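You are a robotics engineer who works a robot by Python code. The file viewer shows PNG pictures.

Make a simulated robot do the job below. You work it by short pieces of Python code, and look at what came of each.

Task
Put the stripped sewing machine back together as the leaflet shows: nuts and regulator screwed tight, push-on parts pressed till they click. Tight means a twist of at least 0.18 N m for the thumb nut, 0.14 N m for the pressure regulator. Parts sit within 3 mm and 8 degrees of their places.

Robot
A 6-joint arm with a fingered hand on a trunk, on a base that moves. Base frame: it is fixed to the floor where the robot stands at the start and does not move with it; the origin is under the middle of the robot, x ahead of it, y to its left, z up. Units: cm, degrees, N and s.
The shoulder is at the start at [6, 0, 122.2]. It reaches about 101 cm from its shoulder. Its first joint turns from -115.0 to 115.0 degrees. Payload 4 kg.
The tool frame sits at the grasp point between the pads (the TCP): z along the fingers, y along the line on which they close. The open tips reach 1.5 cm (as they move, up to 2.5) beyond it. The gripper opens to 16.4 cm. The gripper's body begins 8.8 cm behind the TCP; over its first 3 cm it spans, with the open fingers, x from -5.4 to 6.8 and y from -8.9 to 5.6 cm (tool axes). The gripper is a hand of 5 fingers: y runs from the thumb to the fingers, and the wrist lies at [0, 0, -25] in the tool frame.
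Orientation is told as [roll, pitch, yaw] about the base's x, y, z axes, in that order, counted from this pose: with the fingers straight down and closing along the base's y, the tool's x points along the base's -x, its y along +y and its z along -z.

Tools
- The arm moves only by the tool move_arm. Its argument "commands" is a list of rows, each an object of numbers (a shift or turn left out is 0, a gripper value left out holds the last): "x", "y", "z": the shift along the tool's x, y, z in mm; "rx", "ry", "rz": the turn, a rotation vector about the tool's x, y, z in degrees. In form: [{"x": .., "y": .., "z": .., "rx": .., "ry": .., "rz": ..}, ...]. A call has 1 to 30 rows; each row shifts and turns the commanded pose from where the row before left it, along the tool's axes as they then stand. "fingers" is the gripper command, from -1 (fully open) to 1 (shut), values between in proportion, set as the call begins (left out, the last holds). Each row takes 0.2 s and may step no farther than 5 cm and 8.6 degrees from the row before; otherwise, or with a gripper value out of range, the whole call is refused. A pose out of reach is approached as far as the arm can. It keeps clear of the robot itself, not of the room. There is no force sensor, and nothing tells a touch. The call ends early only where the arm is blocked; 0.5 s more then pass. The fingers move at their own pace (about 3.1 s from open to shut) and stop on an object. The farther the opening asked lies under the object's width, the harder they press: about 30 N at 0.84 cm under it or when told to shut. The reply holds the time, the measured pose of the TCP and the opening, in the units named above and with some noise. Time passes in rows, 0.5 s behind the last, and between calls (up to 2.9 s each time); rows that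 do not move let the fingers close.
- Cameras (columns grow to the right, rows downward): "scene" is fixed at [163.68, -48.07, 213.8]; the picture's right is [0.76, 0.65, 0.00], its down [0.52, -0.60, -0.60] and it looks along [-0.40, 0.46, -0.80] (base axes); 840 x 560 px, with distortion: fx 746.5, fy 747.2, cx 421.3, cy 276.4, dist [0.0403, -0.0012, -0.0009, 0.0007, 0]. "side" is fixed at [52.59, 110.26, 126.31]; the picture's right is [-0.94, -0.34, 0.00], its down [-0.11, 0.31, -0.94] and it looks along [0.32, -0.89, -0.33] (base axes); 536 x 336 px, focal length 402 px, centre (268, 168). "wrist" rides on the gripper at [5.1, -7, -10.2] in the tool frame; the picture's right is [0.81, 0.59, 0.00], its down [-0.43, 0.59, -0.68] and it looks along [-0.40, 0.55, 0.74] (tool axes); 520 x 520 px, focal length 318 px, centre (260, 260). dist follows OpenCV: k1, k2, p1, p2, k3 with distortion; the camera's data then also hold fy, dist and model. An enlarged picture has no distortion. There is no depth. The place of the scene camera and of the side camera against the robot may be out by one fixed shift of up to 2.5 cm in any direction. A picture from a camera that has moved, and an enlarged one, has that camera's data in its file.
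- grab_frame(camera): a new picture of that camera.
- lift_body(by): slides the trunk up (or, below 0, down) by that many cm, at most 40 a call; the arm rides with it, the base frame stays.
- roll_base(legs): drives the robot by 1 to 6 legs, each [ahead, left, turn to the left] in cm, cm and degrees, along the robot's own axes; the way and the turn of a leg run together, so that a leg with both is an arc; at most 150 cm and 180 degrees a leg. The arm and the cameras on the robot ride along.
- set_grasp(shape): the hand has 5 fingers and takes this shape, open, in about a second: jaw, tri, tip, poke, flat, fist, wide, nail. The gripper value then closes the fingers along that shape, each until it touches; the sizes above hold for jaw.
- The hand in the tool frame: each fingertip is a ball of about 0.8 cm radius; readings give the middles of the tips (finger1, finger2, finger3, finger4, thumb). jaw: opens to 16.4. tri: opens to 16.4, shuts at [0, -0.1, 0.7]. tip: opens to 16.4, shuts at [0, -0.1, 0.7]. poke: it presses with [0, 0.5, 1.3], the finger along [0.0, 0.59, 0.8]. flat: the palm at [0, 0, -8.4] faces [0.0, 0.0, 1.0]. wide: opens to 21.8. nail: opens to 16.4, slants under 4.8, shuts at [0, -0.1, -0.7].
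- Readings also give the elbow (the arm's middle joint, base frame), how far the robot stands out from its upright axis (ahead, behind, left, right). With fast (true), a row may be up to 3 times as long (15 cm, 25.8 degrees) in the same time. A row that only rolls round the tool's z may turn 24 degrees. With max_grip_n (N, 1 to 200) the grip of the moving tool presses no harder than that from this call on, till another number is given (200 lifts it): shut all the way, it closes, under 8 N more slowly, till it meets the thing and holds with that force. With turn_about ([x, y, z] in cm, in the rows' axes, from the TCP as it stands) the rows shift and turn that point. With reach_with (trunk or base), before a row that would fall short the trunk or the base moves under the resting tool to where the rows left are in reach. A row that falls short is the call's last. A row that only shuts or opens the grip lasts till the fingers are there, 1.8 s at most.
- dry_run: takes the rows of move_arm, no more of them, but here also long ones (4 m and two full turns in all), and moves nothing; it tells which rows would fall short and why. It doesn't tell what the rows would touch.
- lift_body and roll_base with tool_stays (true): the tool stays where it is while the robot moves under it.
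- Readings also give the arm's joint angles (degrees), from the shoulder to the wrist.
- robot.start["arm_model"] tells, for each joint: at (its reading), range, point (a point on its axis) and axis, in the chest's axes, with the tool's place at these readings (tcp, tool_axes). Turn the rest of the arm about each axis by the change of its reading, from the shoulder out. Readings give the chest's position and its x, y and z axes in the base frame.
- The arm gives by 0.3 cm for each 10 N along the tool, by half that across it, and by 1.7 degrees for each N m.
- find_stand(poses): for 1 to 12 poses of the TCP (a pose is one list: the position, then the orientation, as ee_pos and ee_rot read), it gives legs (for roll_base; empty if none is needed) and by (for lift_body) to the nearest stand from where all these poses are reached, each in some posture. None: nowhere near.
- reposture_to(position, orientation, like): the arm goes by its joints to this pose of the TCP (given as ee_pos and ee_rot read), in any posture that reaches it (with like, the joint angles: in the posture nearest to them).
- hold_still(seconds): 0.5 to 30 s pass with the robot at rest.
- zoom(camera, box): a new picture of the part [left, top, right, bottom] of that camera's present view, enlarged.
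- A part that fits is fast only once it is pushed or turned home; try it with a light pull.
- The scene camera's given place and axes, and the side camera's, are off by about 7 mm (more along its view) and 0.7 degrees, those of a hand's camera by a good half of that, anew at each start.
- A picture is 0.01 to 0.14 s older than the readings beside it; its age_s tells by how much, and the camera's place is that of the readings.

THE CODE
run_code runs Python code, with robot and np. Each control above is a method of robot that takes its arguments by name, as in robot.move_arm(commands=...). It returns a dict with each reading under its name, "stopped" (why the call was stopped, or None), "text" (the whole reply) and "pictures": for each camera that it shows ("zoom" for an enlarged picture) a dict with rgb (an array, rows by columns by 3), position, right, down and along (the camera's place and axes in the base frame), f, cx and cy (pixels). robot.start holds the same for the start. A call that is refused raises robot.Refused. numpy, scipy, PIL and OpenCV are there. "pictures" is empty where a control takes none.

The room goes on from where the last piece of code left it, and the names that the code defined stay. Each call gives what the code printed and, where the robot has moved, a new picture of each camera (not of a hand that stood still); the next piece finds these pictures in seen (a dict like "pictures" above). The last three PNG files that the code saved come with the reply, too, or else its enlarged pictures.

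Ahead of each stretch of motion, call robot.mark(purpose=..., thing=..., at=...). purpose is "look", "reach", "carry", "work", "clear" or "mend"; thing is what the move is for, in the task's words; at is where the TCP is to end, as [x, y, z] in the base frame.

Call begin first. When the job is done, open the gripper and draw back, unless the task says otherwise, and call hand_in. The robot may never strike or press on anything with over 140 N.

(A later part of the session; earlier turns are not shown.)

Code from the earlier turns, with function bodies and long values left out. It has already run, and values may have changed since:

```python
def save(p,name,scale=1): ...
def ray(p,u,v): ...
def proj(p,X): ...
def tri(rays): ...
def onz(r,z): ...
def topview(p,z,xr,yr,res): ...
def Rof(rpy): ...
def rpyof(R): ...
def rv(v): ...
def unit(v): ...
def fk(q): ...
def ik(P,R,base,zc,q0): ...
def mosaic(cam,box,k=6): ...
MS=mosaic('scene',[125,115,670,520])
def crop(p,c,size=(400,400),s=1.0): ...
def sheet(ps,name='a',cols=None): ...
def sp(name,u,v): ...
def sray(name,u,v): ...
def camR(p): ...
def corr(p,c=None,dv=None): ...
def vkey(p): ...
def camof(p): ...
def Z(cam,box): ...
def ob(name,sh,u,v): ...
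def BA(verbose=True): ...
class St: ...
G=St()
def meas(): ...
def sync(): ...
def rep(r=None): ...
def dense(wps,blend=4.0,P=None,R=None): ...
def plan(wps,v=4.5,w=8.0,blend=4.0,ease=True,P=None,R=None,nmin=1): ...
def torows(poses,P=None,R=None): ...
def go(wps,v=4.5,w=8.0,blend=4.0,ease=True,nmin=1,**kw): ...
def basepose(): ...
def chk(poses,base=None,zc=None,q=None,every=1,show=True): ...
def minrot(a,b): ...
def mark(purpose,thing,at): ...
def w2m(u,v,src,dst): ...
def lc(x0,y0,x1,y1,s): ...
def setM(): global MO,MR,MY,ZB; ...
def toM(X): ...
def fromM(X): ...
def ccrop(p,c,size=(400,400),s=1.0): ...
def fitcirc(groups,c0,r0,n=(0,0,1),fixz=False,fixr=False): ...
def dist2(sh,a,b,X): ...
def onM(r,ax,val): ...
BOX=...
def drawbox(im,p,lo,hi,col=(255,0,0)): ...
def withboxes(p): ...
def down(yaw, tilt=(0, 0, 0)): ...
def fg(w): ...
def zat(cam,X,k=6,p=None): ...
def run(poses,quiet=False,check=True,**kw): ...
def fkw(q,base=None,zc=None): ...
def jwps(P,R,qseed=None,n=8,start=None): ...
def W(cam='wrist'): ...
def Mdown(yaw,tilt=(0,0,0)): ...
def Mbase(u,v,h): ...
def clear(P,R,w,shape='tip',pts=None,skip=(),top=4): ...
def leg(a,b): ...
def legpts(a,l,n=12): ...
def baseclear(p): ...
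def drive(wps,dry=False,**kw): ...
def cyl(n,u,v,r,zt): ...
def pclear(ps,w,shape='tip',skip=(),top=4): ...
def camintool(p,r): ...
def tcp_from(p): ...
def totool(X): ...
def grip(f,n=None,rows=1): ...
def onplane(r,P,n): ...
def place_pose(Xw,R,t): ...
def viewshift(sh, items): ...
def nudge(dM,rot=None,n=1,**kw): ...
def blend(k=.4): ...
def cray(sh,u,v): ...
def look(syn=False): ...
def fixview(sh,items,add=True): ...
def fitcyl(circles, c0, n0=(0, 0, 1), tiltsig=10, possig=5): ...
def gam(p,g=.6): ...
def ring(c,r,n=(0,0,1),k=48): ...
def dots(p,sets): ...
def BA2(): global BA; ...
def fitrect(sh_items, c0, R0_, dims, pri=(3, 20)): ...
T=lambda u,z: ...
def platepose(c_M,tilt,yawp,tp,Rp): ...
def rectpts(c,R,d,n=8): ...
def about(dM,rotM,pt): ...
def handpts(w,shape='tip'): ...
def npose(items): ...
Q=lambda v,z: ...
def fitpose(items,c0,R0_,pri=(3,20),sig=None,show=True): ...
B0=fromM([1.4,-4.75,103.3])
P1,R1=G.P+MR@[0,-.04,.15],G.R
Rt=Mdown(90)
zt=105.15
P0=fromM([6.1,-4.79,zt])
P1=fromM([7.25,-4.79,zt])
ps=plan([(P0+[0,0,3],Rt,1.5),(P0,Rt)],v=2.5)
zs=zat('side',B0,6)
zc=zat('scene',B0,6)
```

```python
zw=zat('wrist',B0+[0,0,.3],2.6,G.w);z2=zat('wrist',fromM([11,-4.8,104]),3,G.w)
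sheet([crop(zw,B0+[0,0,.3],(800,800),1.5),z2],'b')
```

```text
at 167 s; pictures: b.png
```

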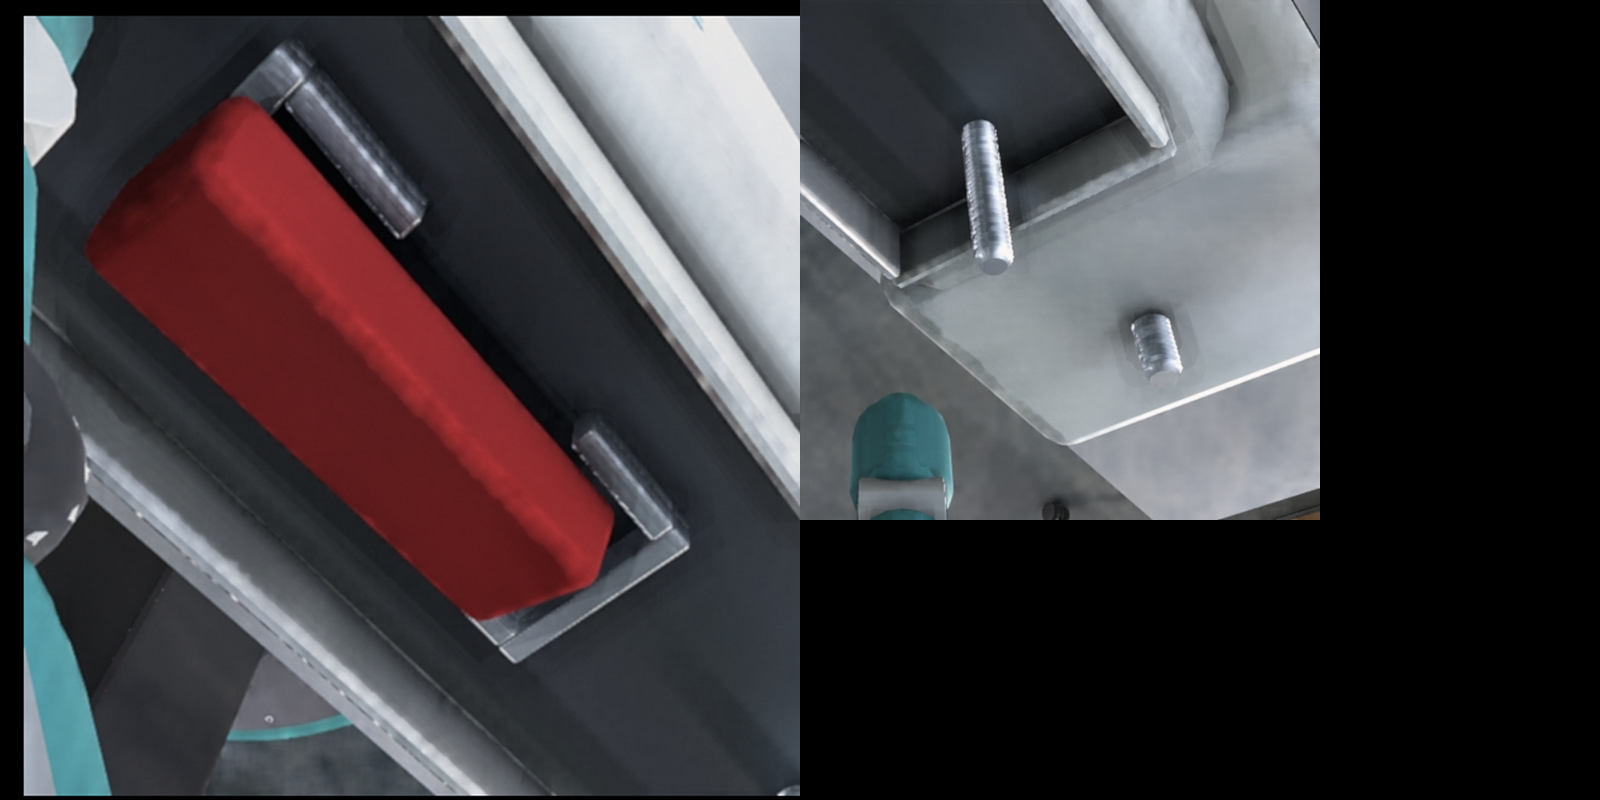

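```python
fixview('b',[('brFL',(690,548)),('brBL',(515,663)),('studL',(993,266)),('studReg',(1164,377)),('rimFL',(1176,151))])
a_,b_,c_=2.33,.8,.46
it=[('b',(86,252),(-a_,-b_,c_)),('b',(196,160),(-a_,b_,c_)),('b',(240,96),(-a_,b_,-c_)),('b',(480,620),(a_,-b_,c_)),('b',(592,585),(a_,b_,c_)),('b',(614,518),(a_,b_,-c_))]
c,Rr=fitpose(it+[('a',(488,118),(-a_,b_,c_)),('a',(178,140),(a_,b_,c_)),('a',(1130,388),(a_,-b_,-c_))],B0,MR)
for k in [(-2.4,-.85,-.5),(-2.4,.85,-.5),(2.4,-.85,-.5),(2.4,.85,-.5)]: print(toM(c+Rr@k))
```

```text
view shift M [ 0.   -0.02 -0.08] res 0.086
  tcp [  6.02  -4.76 105.01] dev [-0.08  0.03 -0.14]
  pose M [  1.07  -4.79 103.97] rot M [21.06  5.69 -1.84] res 0.080
[ -1.4   -5.38 103.44]
[ -1.32  -3.79 104.05]
[  3.37  -5.44 102.95]
[  3.45  -3.85 103.56]
at 167 s; pictures: none, as the robot has not moved
```

```python
P1,R1=G.P,G.R
run([(P1+MR@d,R1) for d in ([.35,0,0],[.65,0,0],[.85,-.08,0],[1.05,-.18,0],[1.2,-.25,0])],quiet=True)
look();print(G.r['fingertips'])
zw=zat('wrist',B0+[0,0,.3],2.6,G.w);zs=zat('side',B0,6);zc=zat('scene',B0,6)
sheet([zw,crop(zs,B0+MR@[-.5,0,.5],(600,520),3),crop(zc,B0,(600,520),2.2)],'a')
```

```text
true M [  7.06  -5.03 105.11] z-axis [-0.001, 0.005, -1.0] yaw 90.0 dev [-0.24  0.01 -0.04] [ 0.29  0.03 -0.02] w 16.36
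[[11.13, -3.61, -1.06], [5.32, 7.28, 0.66], [-5.34, 7.16, 0.71], [-11.27, -3.71, -1.1], [0.03, -9.0, 0.66]]
at 168 s; pictures: scene, wrist, side, a.png
```

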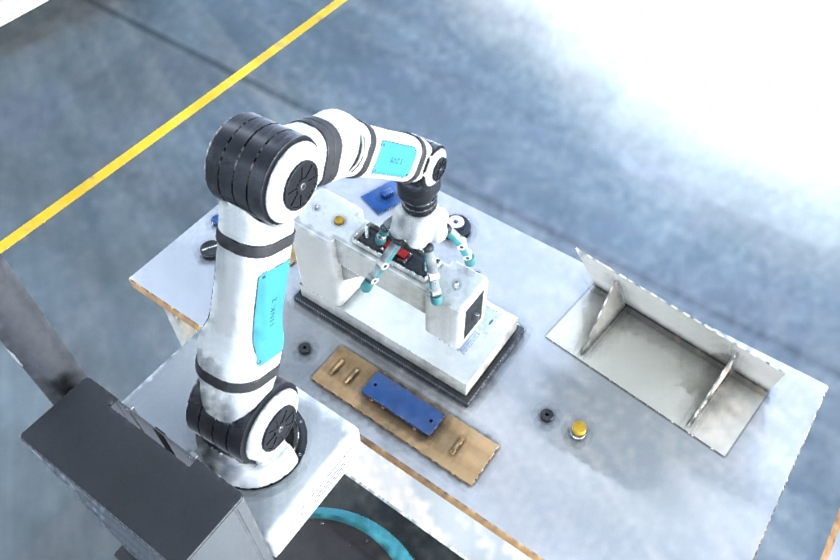

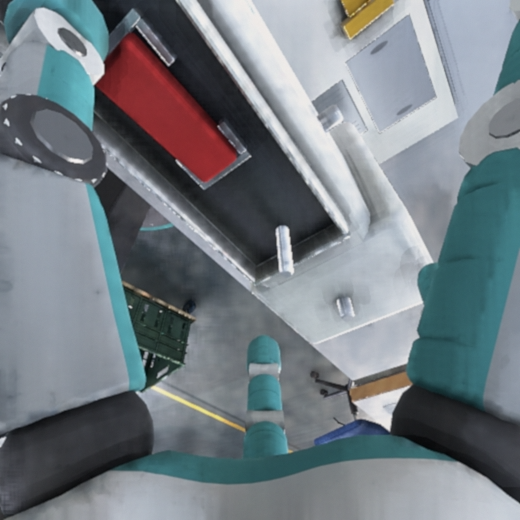

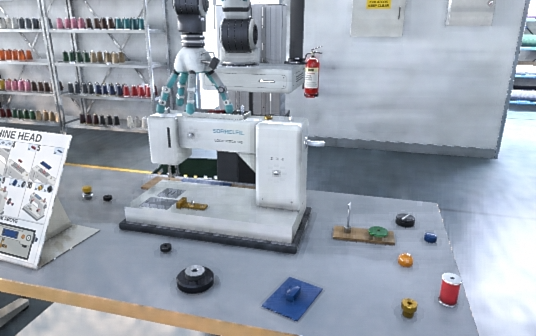

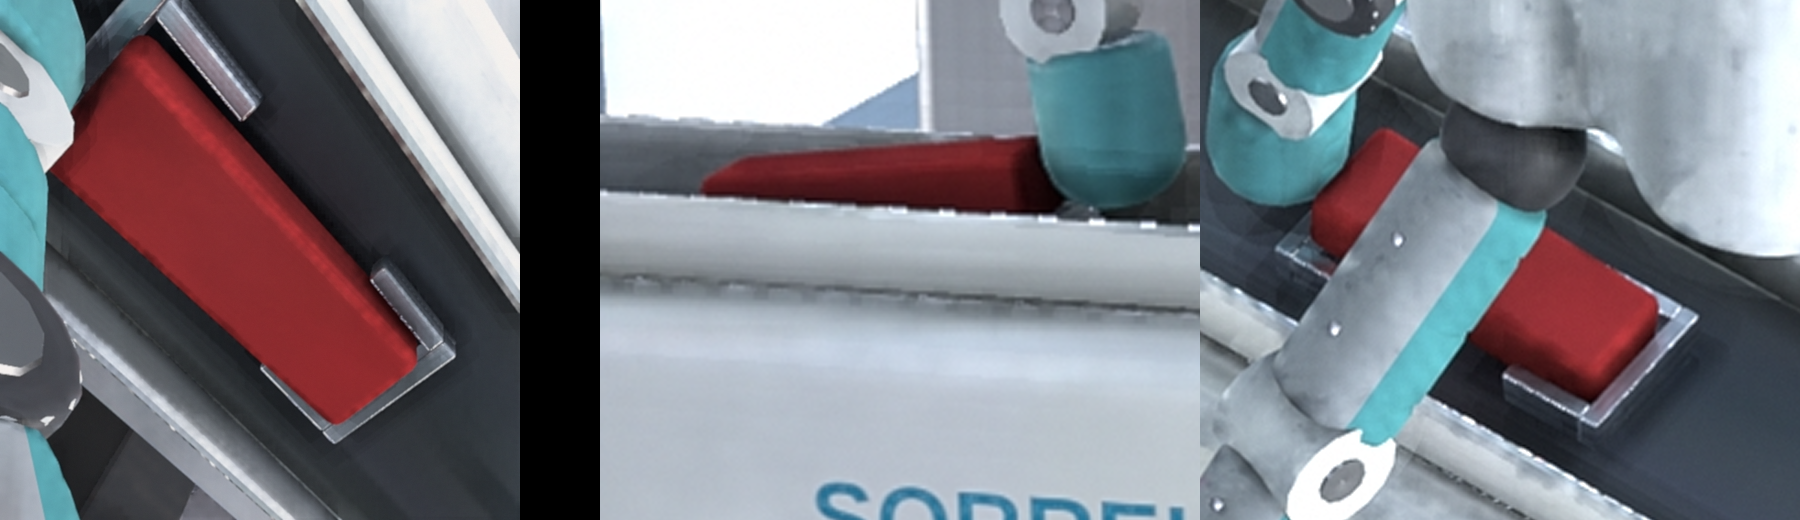

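```python
fixview('a',[('brFL',(456,357)),('brBL',(335,444))],add=False)
it=[('a',(337,424),(a_,-b_,c_)),('a',(413,364),(a_,b_,c_)),('a',(146,35),(-a_,b_,-c_)),('a',(130,58),(-a_,b_,c_)),('a',(70,183),(0,-b_-.03,c_),(1,0,0)),('a',(1383,128),(-a_,b_,c_)),('a',(1311,207),(-a_,-b_,c_)),('a',(1316,246),(-a_,-b_,-c_)),('a',(1655,298),(a_,b_,c_)),('a',(703,182),(a_,b_,c_)),('a',(738,157),(a_,-b_,c_))]
c,Rr=fitpose(it,B0,MR)
for k in [(-2.4,-.85,-.5),(-2.4,.85,-.5),(2.4,-.85,-.5),(2.4,.85,-.5)]: print(toM(c+Rr@k))
print(toM(onz(cray('a',1276,250),103.32)),toM(onz(cray('a',1698,318),103.32)))
```

```text
view shift M [ 0.12 -0.05 -0.11] res 0.009
  tcp [  7.18  -5.08 105.  ] dev [-0.12 -0.04 -0.15]
  pose M [  1.42  -4.79 103.64] rot M [-0.51  5.36  2.3 ] res 0.157
[ -0.98  -5.74 103.37]
[ -1.05  -4.04 103.36]
[  3.79  -5.55 102.92]
[  3.72  -3.85 102.91]
[ -1.42  -6.08 103.32] [  4.27  -3.6  103.32]
at 168 s; pictures: none, as the robot has not moved
```

```python
P1,R1=G.P,G.R
run([(P1+MR@d,R1) for d in ([.05,.12,0],[.1,.25,0],[.12,.35,0])],quiet=True)
look()
zw=zat('wrist',B0+[0,0,.3],2.6,G.w);zs=zat('side',B0,6);zc=zat('scene',B0,6)
sheet([zw,crop(zs,B0+MR@[-.5,0,.5],(600,520),3),crop(zc,B0,(600,520),2.2)],'a')
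```

```text
true M [  7.33  -4.81 105.14] z-axis [0.001, 0.004, -1.0] yaw 90.1 dev [-0.09 -0.12 -0.01] [ 0.21 -0.06  0.06] w 16.36
at 169 s; pictures: scene, wrist, side, a.png
```

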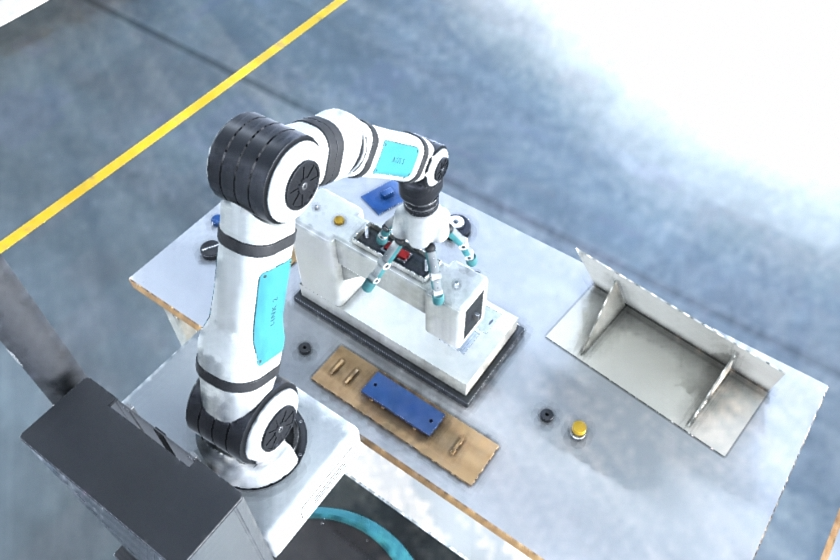

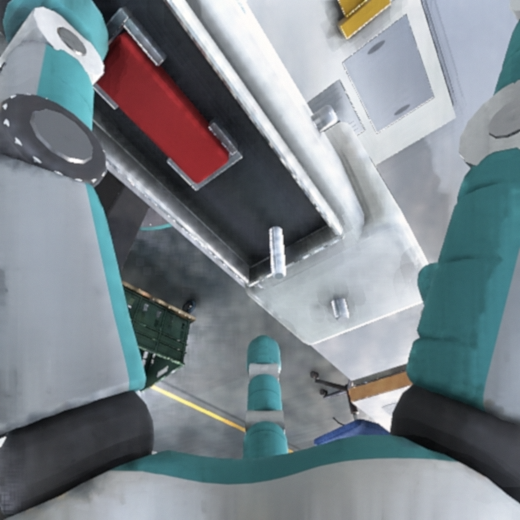

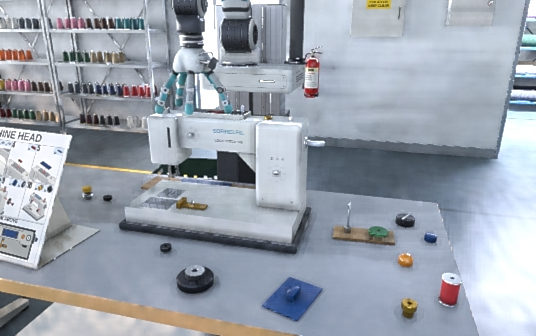

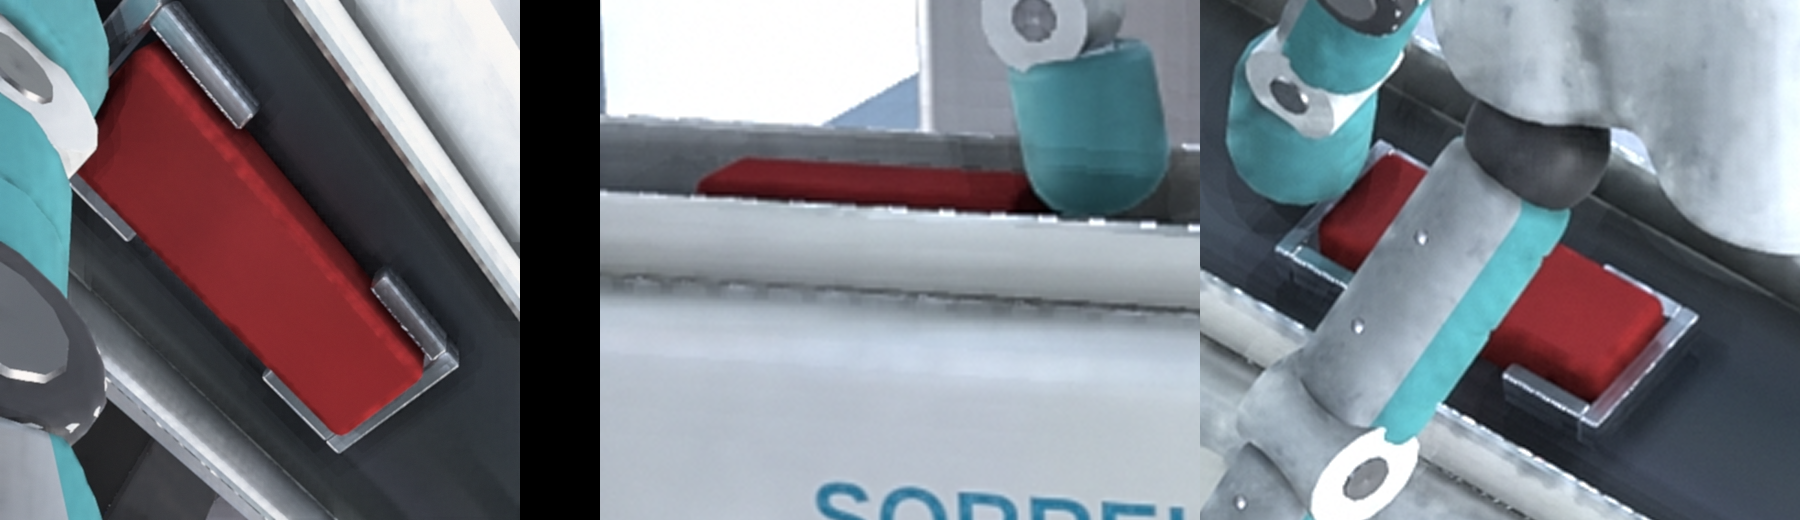

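```python
BOX.pop('cover',None)
Pc=fromM([12.45,-19.18,77.6]);Rc=Mdown(180)
for zc_ in (122.2,114,112): 
    print(zc_);chk([(Pc,Rc),(fromM([1.44,-5.15,105.2]),Rc),(fromM([-12.7,-20,76.5]),Mdown(120)),(fromM([6.4,17.7,76.5]),Mdown(60)),(fromM([37.4,-3.8,76.5]),Mdown(90))],zc=zc_)
ps=plan([(G.P+MR@[-.3,0,1.5],Mdown(90),1),(fromM([7,-6,110]),Mdown(96),2.5),(fromM([11,-21,110]),Mdown(140),6),(Pc+[0,0,13.5],Rc)],v=4.5,w=8.4)
pclear(ps[:5],14,'tip',top=5);pclear(ps[5:],9,'tip',top=5)
```

```text
122.2
0 [113.4   3.8  77.6] [  3.  48.   0. 134.   1.  -2.  -4.] e0.00
1 [101.2  16.8 105.2] [-11.  17.   0. 116.  -0.  47.  12.] e0.00
2 [88.4  0.7 76.5] [-37.  51.   0. 122.   0.   7.  97.] e0.00
3 [104.   40.   76.5] [ -3.  79.   0.  52.  -0.  49. 124.] e0.00
4 [136.8  21.4  76.5] [30. 61.  0. 93. -0. 26. 60.] e0.00
114
0 [113.4   3.8  77.6] [  3.  32.   0. 140.  -0.   8.  -3.] e0.00
1 [101.2  16.8 105.2] [-11.  10.   0. 112.  -0.  58.  12.] e0.00
2 [88.4  0.7 76.5] [-37.  38.   0. 128.   0.  15.  97.] e0.00
3 [104.   40.   76.5] [ -3.  69.   0.  60.  -0.  52. 124.] e0.00
4 [136.8  21.4  76.5] [30. 50.  0. 99. -0. 32. 60.] e0.00
112
0 [113.4   3.8  77.6] [  3.  28.   0. 141.  -0.  11.  -3.] e0.00
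1 [101.2  16.8 105.2] [-11.   9.   0. 110.  -0.  61.  12.] e0.00
2 [88.4  0.7 76.5] [-37.  34.   0. 129.   0.  17.  97.] e0.00
3 [104.   40.   76.5] [ -3.  66.   0.  61.  -0.  53. 124.] e0.00
4 [136.8  21.4  76.5] [ 30.  47.   0. 100.  -0.  33.  60.] e0.00
5 rows, ikerr 0.00 q end [ -2.  -4.   0. 133.  -0.  50.  58.] min [ -4.  -4.   0. 116.  -0.  50.  58.] max [ -2.  14.   0. 133.  -0.  52.  93.] [(2.06, 'tray', 'thumb', 0), (3.06, 'head', 'f2', 0), (3.06, 'head', 'f3', 0), (3.11, 'arm', 'thumb', 0), (3.71, 'studR', 'thumb', 0)]
8 rows, ikerr 0.00 q end [  3.  21.   0. 142.  -0.  16.  -3.] min [ -1.  -8.   0. 137.  -0.  16.  -3.] max [  3.  21.   0. 145.  -0.  50.  49.] [(2.83, 'head', 'f3', 7), (2.87, 'head', 'f2', 4), (3.58, 'head', 'palm', 7), (4.32, 'arm', 'f2', 5), (5.29, 'tray', 'f2', 4)]
at 169 s; pictures: none, as the robot has not moved
```

```python
mark('reach','top cover',Pc)
ps=plan([(G.P+MR@[-.3,0,1.5],Mdown(90),1),(fromM([7,-6,110]),Mdown(96),2.5),(fromM([11,-19.6,110]),Mdown(140),5),(Pc+[0,0,12.5],Rc)],v=4.5,w=8.4)
pclear(ps[4:],9,'tip',top=3)
run(ps,fingers=fg(8.2))
def lift(by,**kw):
    z0=basepose()[1];G.r=robot.lift_body(by=by,**kw);z1=basepose()[1]
    if not kw.get('tool_stays'): G.P=G.P+[0,0,by]
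    print('  chest',z0,z1,G.r['stopped'],'meas-track',toM(meas()[0])-toM(G.P))
lift(-9);look()
sheet([G.w,zat('wrist',fromM([12.45,-18.8,77.15]),1.6,G.w),zat('scene',fromM([12.45,-18.8,77.15]),6)],'c')
```

```text
9 rows, ikerr 0.00 q end [  3.  23.   0. 142.  -0.  15.  -3.] min [ -2.  -7.   0. 132.  -0.  15.  -3.] max [  3.  23.   0. 144.  -0.  51.  58.] [(2.32, 'head', 'f2', 5), (2.83, 'head', 'f3', 8), (3.58, 'head', 'palm', 8)]
t 172.3 pos [113.95   3.69  90.15] rot [0.0, -0.3, 5.2] w 8.25 err [ 0.56 -0.15  0.05] [ 0.03 -0.3  -0.  ] q [4.0, 22.6, 0.0, 142.5, -0.6, 14.9, -3.2] stop None
  chest 122.22 113.13 None meas-track [ 0.47 -0.23  0.12]
  true M [ 12.73 -19.39  81.17] z-axis [0.003, -0.002, -1.0] yaw 180.0 dev [ 0.28 -0.21  0.07] [-0.14 -0.19 -0.04] w 8.38
at 174 s; pictures: scene, wrist, side
```

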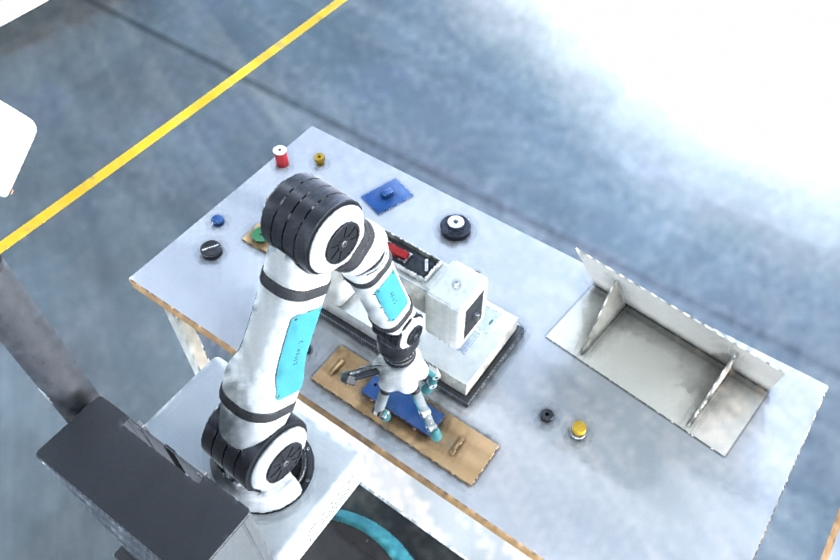

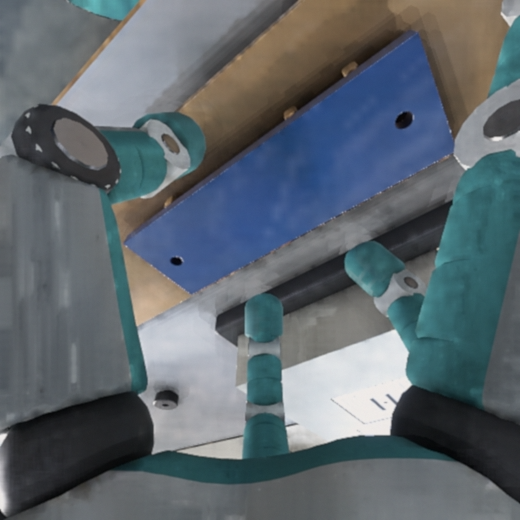

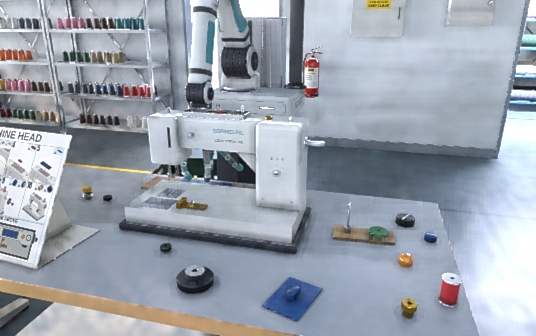

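```python
Cc=fromM([12.45,-18.8,77.15])
MWc=mosaic('wrist',[90,10,480,330],3)
sheet([MWc],'b');print(MWc['rgb'].shape)
sheet([zat('scene',Cc,6)],'a')
```

```text
(960, 1169, 3)
at 174 s; pictures: b.png, a.png
```

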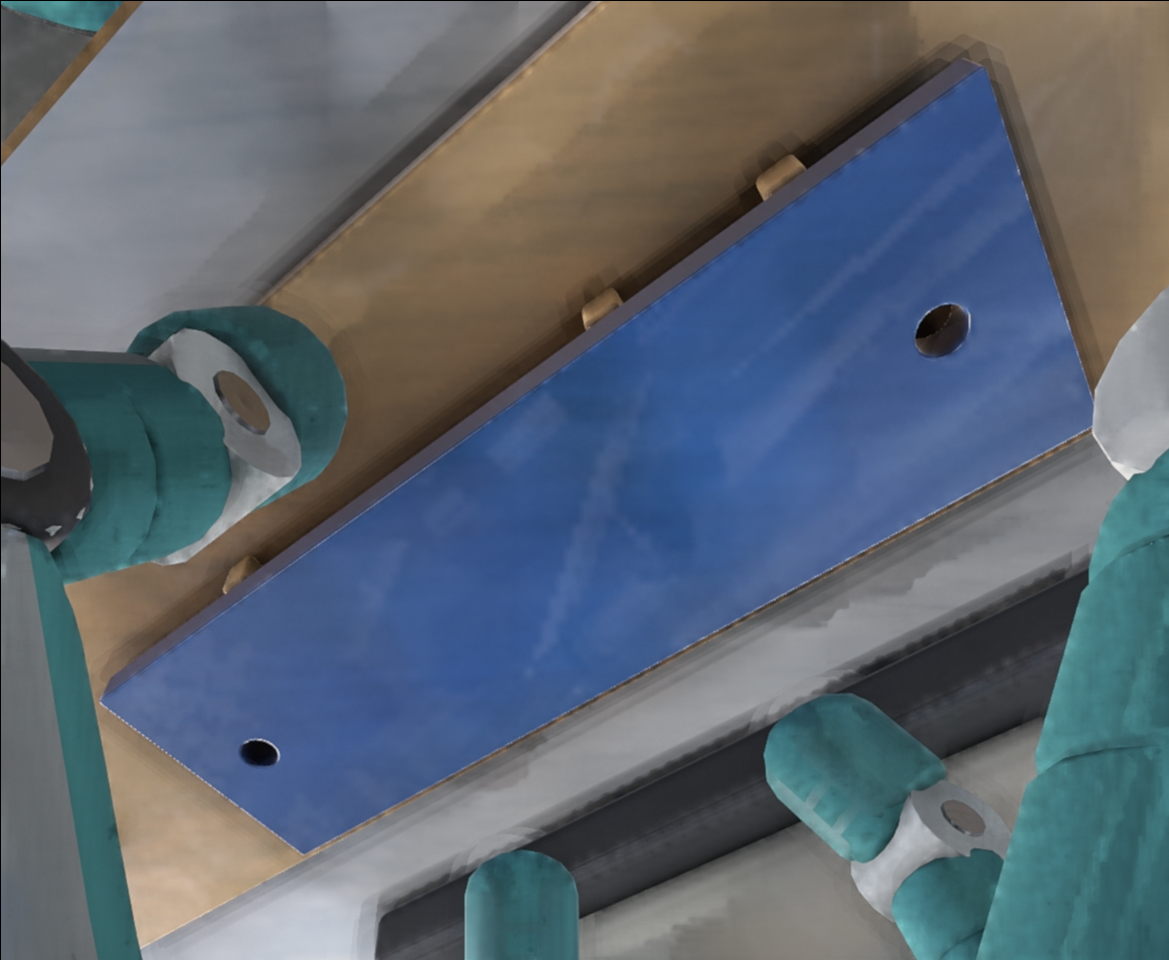

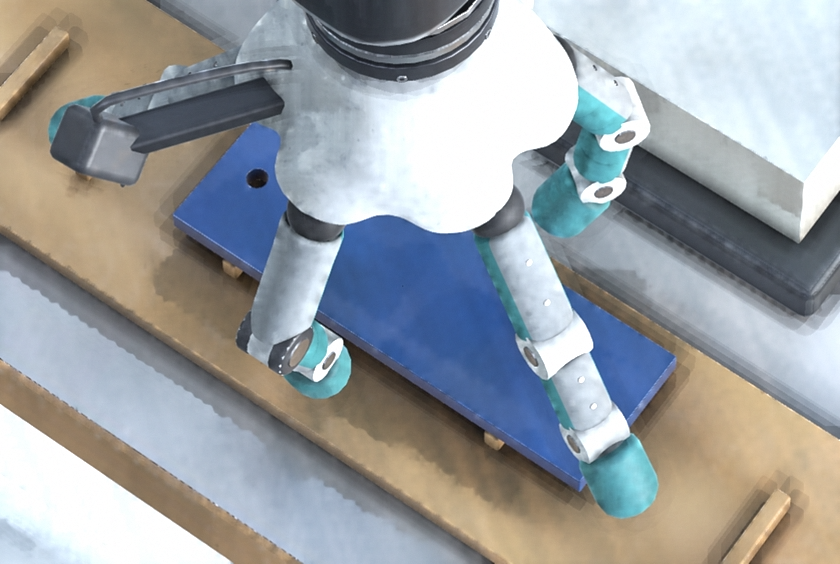

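```python
for n,uv in [('cBR',(988,67)),('cBL',(101,703)),('cFL',(305,855)),('cFR',(1101,423)),('hR',(943,330)),('hL',(260,752))]: print(n,toM(onz(cray('b',*uv),77.17)))
for n,uv in [('cBR',(174,216)),('cBL',(583,481)),('cFL',(677,355)),('hR',(258,178))]: print(n,toM(onz(cray('a',*uv),77.17)))
print('bottom',onM(cray('b',962,57),1,toM(onz(cray('b',988,67),77.17))[1]))
for uv in [(768,200),(805,168),(590,328),(621,303),(226,594)]: print('rail top',toM(onz(cray('b',*uv),76.5)))
for uv in [(757,182),(793,154),(583,310),(612,288)]: print('rail bot',toM(onz(cray('b',*uv),75.57)))
for uv in [(222,268),(238,278),(485,440),(500,448)]: print('rail scene',toM(onz(cray('a',*uv),75.6)))
sheet([crop(MS,Cc,(900,600),1.3)],'c')
```

```text
cBR [  4.   -21.58  77.17]
cBL [ 21.15 -21.61  77.17]
cFL [ 21.15 -16.02  77.17]
cFR [  4.03 -15.99  77.17]
hR [  5.52 -18.82  77.17]
hL [ 19.62 -18.86  77.17]
cBR [  4.14 -21.62  77.17]
cBL [ 21.12 -21.58  77.17]
cFL [ 21.05 -16.03  77.17]
hR [  5.57 -18.8   77.17]
bottom [  4.01 -21.58  76.29]
rail top [  6.77 -21.64  76.5 ]
rail top [  6.2  -21.69  76.5 ]
rail top [  9.71 -21.66  76.5 ]
rail top [  9.14 -21.69  76.5 ]
rail top [ 17.74 -21.66  76.5 ]
rail bot [  6.75 -21.64  75.57]
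rail bot [  6.17 -21.66  75.57]
rail bot [  9.78 -21.66  75.57]
rail bot [  9.23 -21.66  75.57]
rail scene [  6.1  -21.62  75.6 ]
rail scene [  6.78 -21.61  75.6 ]
rail scene [ 17.18 -21.62  75.6 ]
rail scene [ 17.76 -21.57  75.6 ]
at 174 s; pictures: c.png
```

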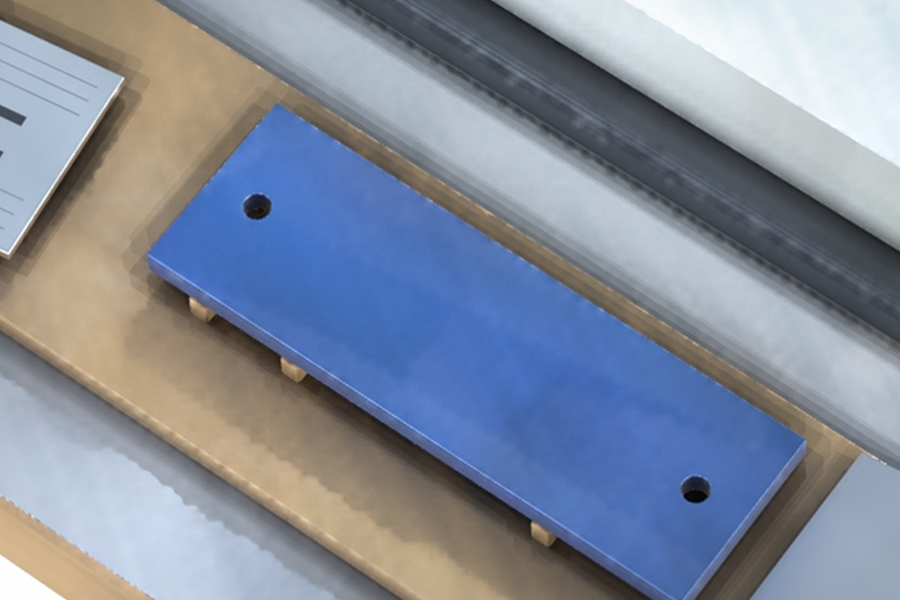

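```python
go([(G.P+MR@[-.14,.21,-1.5],G.R,1),(G.P+MR@[-.14,.21,-3.73],G.R)],v=1.8,quiet=True)
grip(fg(5.3),14,rows=3)
look()
sheet([G.w,zat('scene',Cc,6)],'c')
```

```text
w 6.17 [[9.48, -3.08, 0.23], [2.1, 3.14, 0.54], [-2.13, 3.04, 0.61], [-9.73, -3.12, 0.2], [0.0, -3.6, 0.54]] None 176.9
  true M [ 12.49 -19.01  77.41] z-axis [0.004, -0.004, -1.0] yaw 180.0 dev [ 0.18 -0.04  0.04] [-0.21 -0.22 -0.02] w 6.17
at 177 s; pictures: scene, wrist, side, c.png
```

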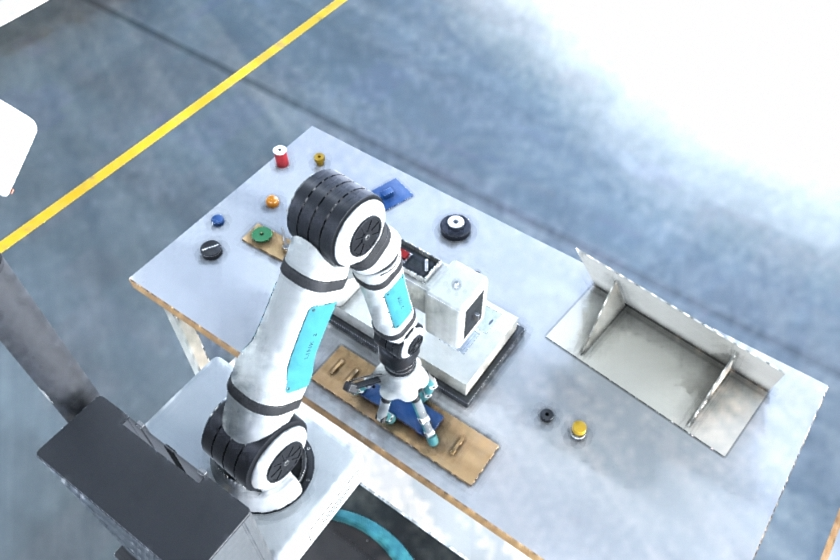

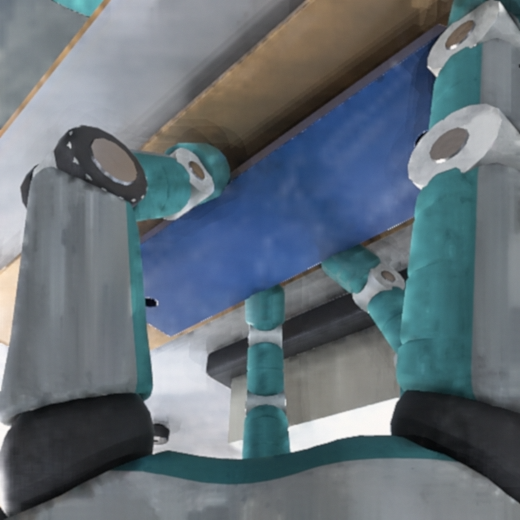

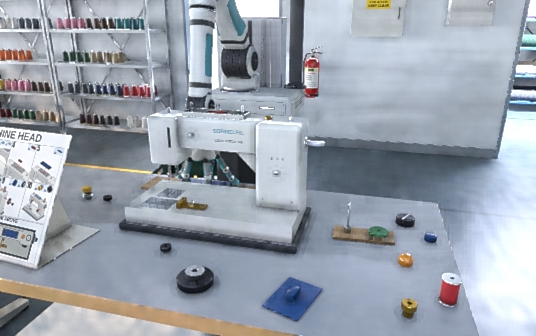

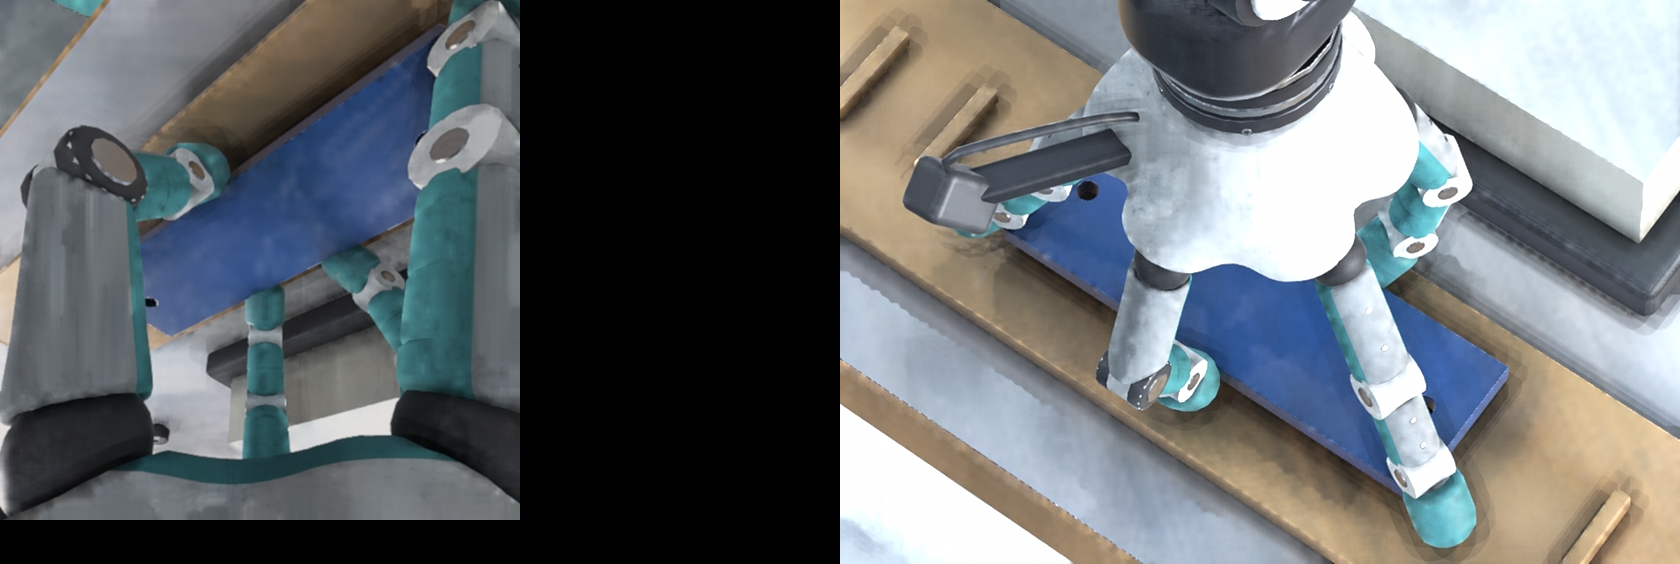

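```python
w0=G.w
mark('carry','top cover',fromM([1.44,-5.1,105.1]))
go([(G.P+[0,0,3],G.R)],v=1.2,quiet=True);look();print(G.r['fingertips'])
sheet([w0,G.w,crop(zat('scene',Cc,6),Cc,(780,520),.93)],'c')
```

```text
true M [ 12.47 -19.36  80.4 ] z-axis [0.004, -0.003, -1.0] yaw 180.0 dev [ 0.16 -0.39  0.03] [-0.18 -0.25 -0.04] w 6.12
[[9.48, -3.08, 0.23], [2.06, 3.04, 0.67], [-2.1, 2.99, 0.6], [-9.94, -3.25, 0.11], [0.02, -3.73, 0.67]]
at 178 s; pictures: scene, wrist, side
```

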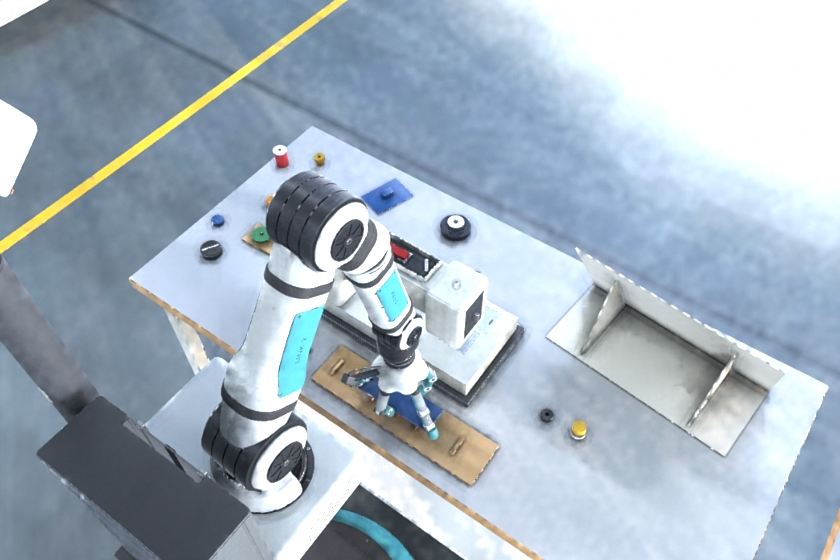

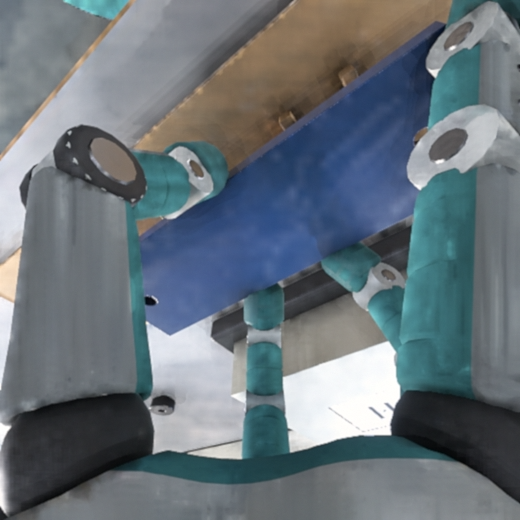

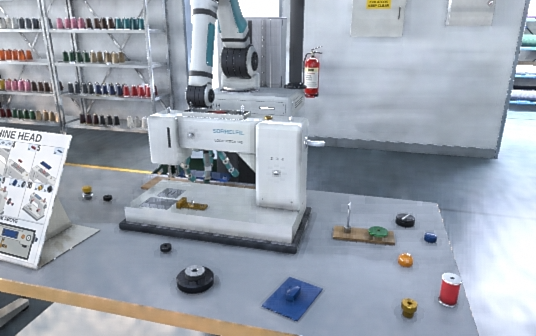

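```python
BOX['covered']=BOX['tray']
Ph=fromM([1.44,-5.1,107.45]);Rh=Mdown(180)
ps=plan([(fromM([4,-17.2,100]),Rh,8),(fromM([1.5,-15.5,110]),Rh,4),(Ph+MR@[0,-1,2.3],Rh,2),(Ph,Rh)],v=4.0)
pclear(ps,6.2,'hold',top=6)
print([toM(p).round(1).tolist() for p,r in ps])
```

```text
12 rows, ikerr 0.00 q end [-11.   8.   0. 109.  -0.  63.  12.] min [-14.  -8.   0. 109.  -0.  18.  -1.] max [  1.  20.   0. 142.  -0.  65.  14.] [(1.73, 'head', 'f3', 3), (1.87, 'covered', 'f2', 11), (1.87, 'covered', 'f3', 11), (1.87, 'tray', 'f2', 11), (1.87, 'tray', 'f3', 11), (1.97, 'covered', 'f1', 11)]
[[11.4, -18.8, 82.5], [9.9, -18.4, 86.2], [8.3, -18.1, 89.8], [6.8, -17.8, 93.4], [5.3, -17.4, 97.1], [4.0, -17.0, 100.8], [2.9, -16.4, 104.5], [1.9, -15.4, 108.2], [1.5, -12.0, 109.9], [1.5, -8.1, 109.8], [1.4, -5.6, 108.5], [1.4, -5.1, 107.4]]
at 178 s; pictures: none, as the robot has not moved
```

```python
run(ps);look();print(G.r['fingertips'])
Cv=G.aP+MR@[0,.3,-.3]
zs=zat('side',Cv+[0,0,-1],6);zc=zat('scene',Cv+[0,0,-1],6)
sheet([crop(zs,Cv+[0,0,-1.2],(1700,520),3.3)],'a');sheet([crop(zc,Cv+[0,0,-1],(1400,940),1.68)],'c')
sheet([mosaic('wrist',[100,5,460,350],3)],'b')
```

```text
t 180.9 pos [101.2   16.74 107.49] rot [-0.1, -0.3, 5.2] w 6.14 err [ 0.05 -0.12  0.04] [-0.07 -0.31 -0.  ] q [-11.4, 7.7, 0.0, 109.5, -0.2, 63.0, 11.7] stop None
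  true M [  1.36  -5.21 107.51] z-axis [0.004, -0.005, -1.0] yaw -180.0 dev [-0.08 -0.11  0.06] [-0.3  -0.21  0.02] w 6.14
[[9.48, -3.08, 0.23], [2.15, 2.93, 0.61], [-2.19, 2.84, 0.61], [-9.94, -3.25, 0.11], [0.02, -3.73, 0.67]]
at 181 s; pictures: scene, wrist, side, a.png, c.png, b.png
```

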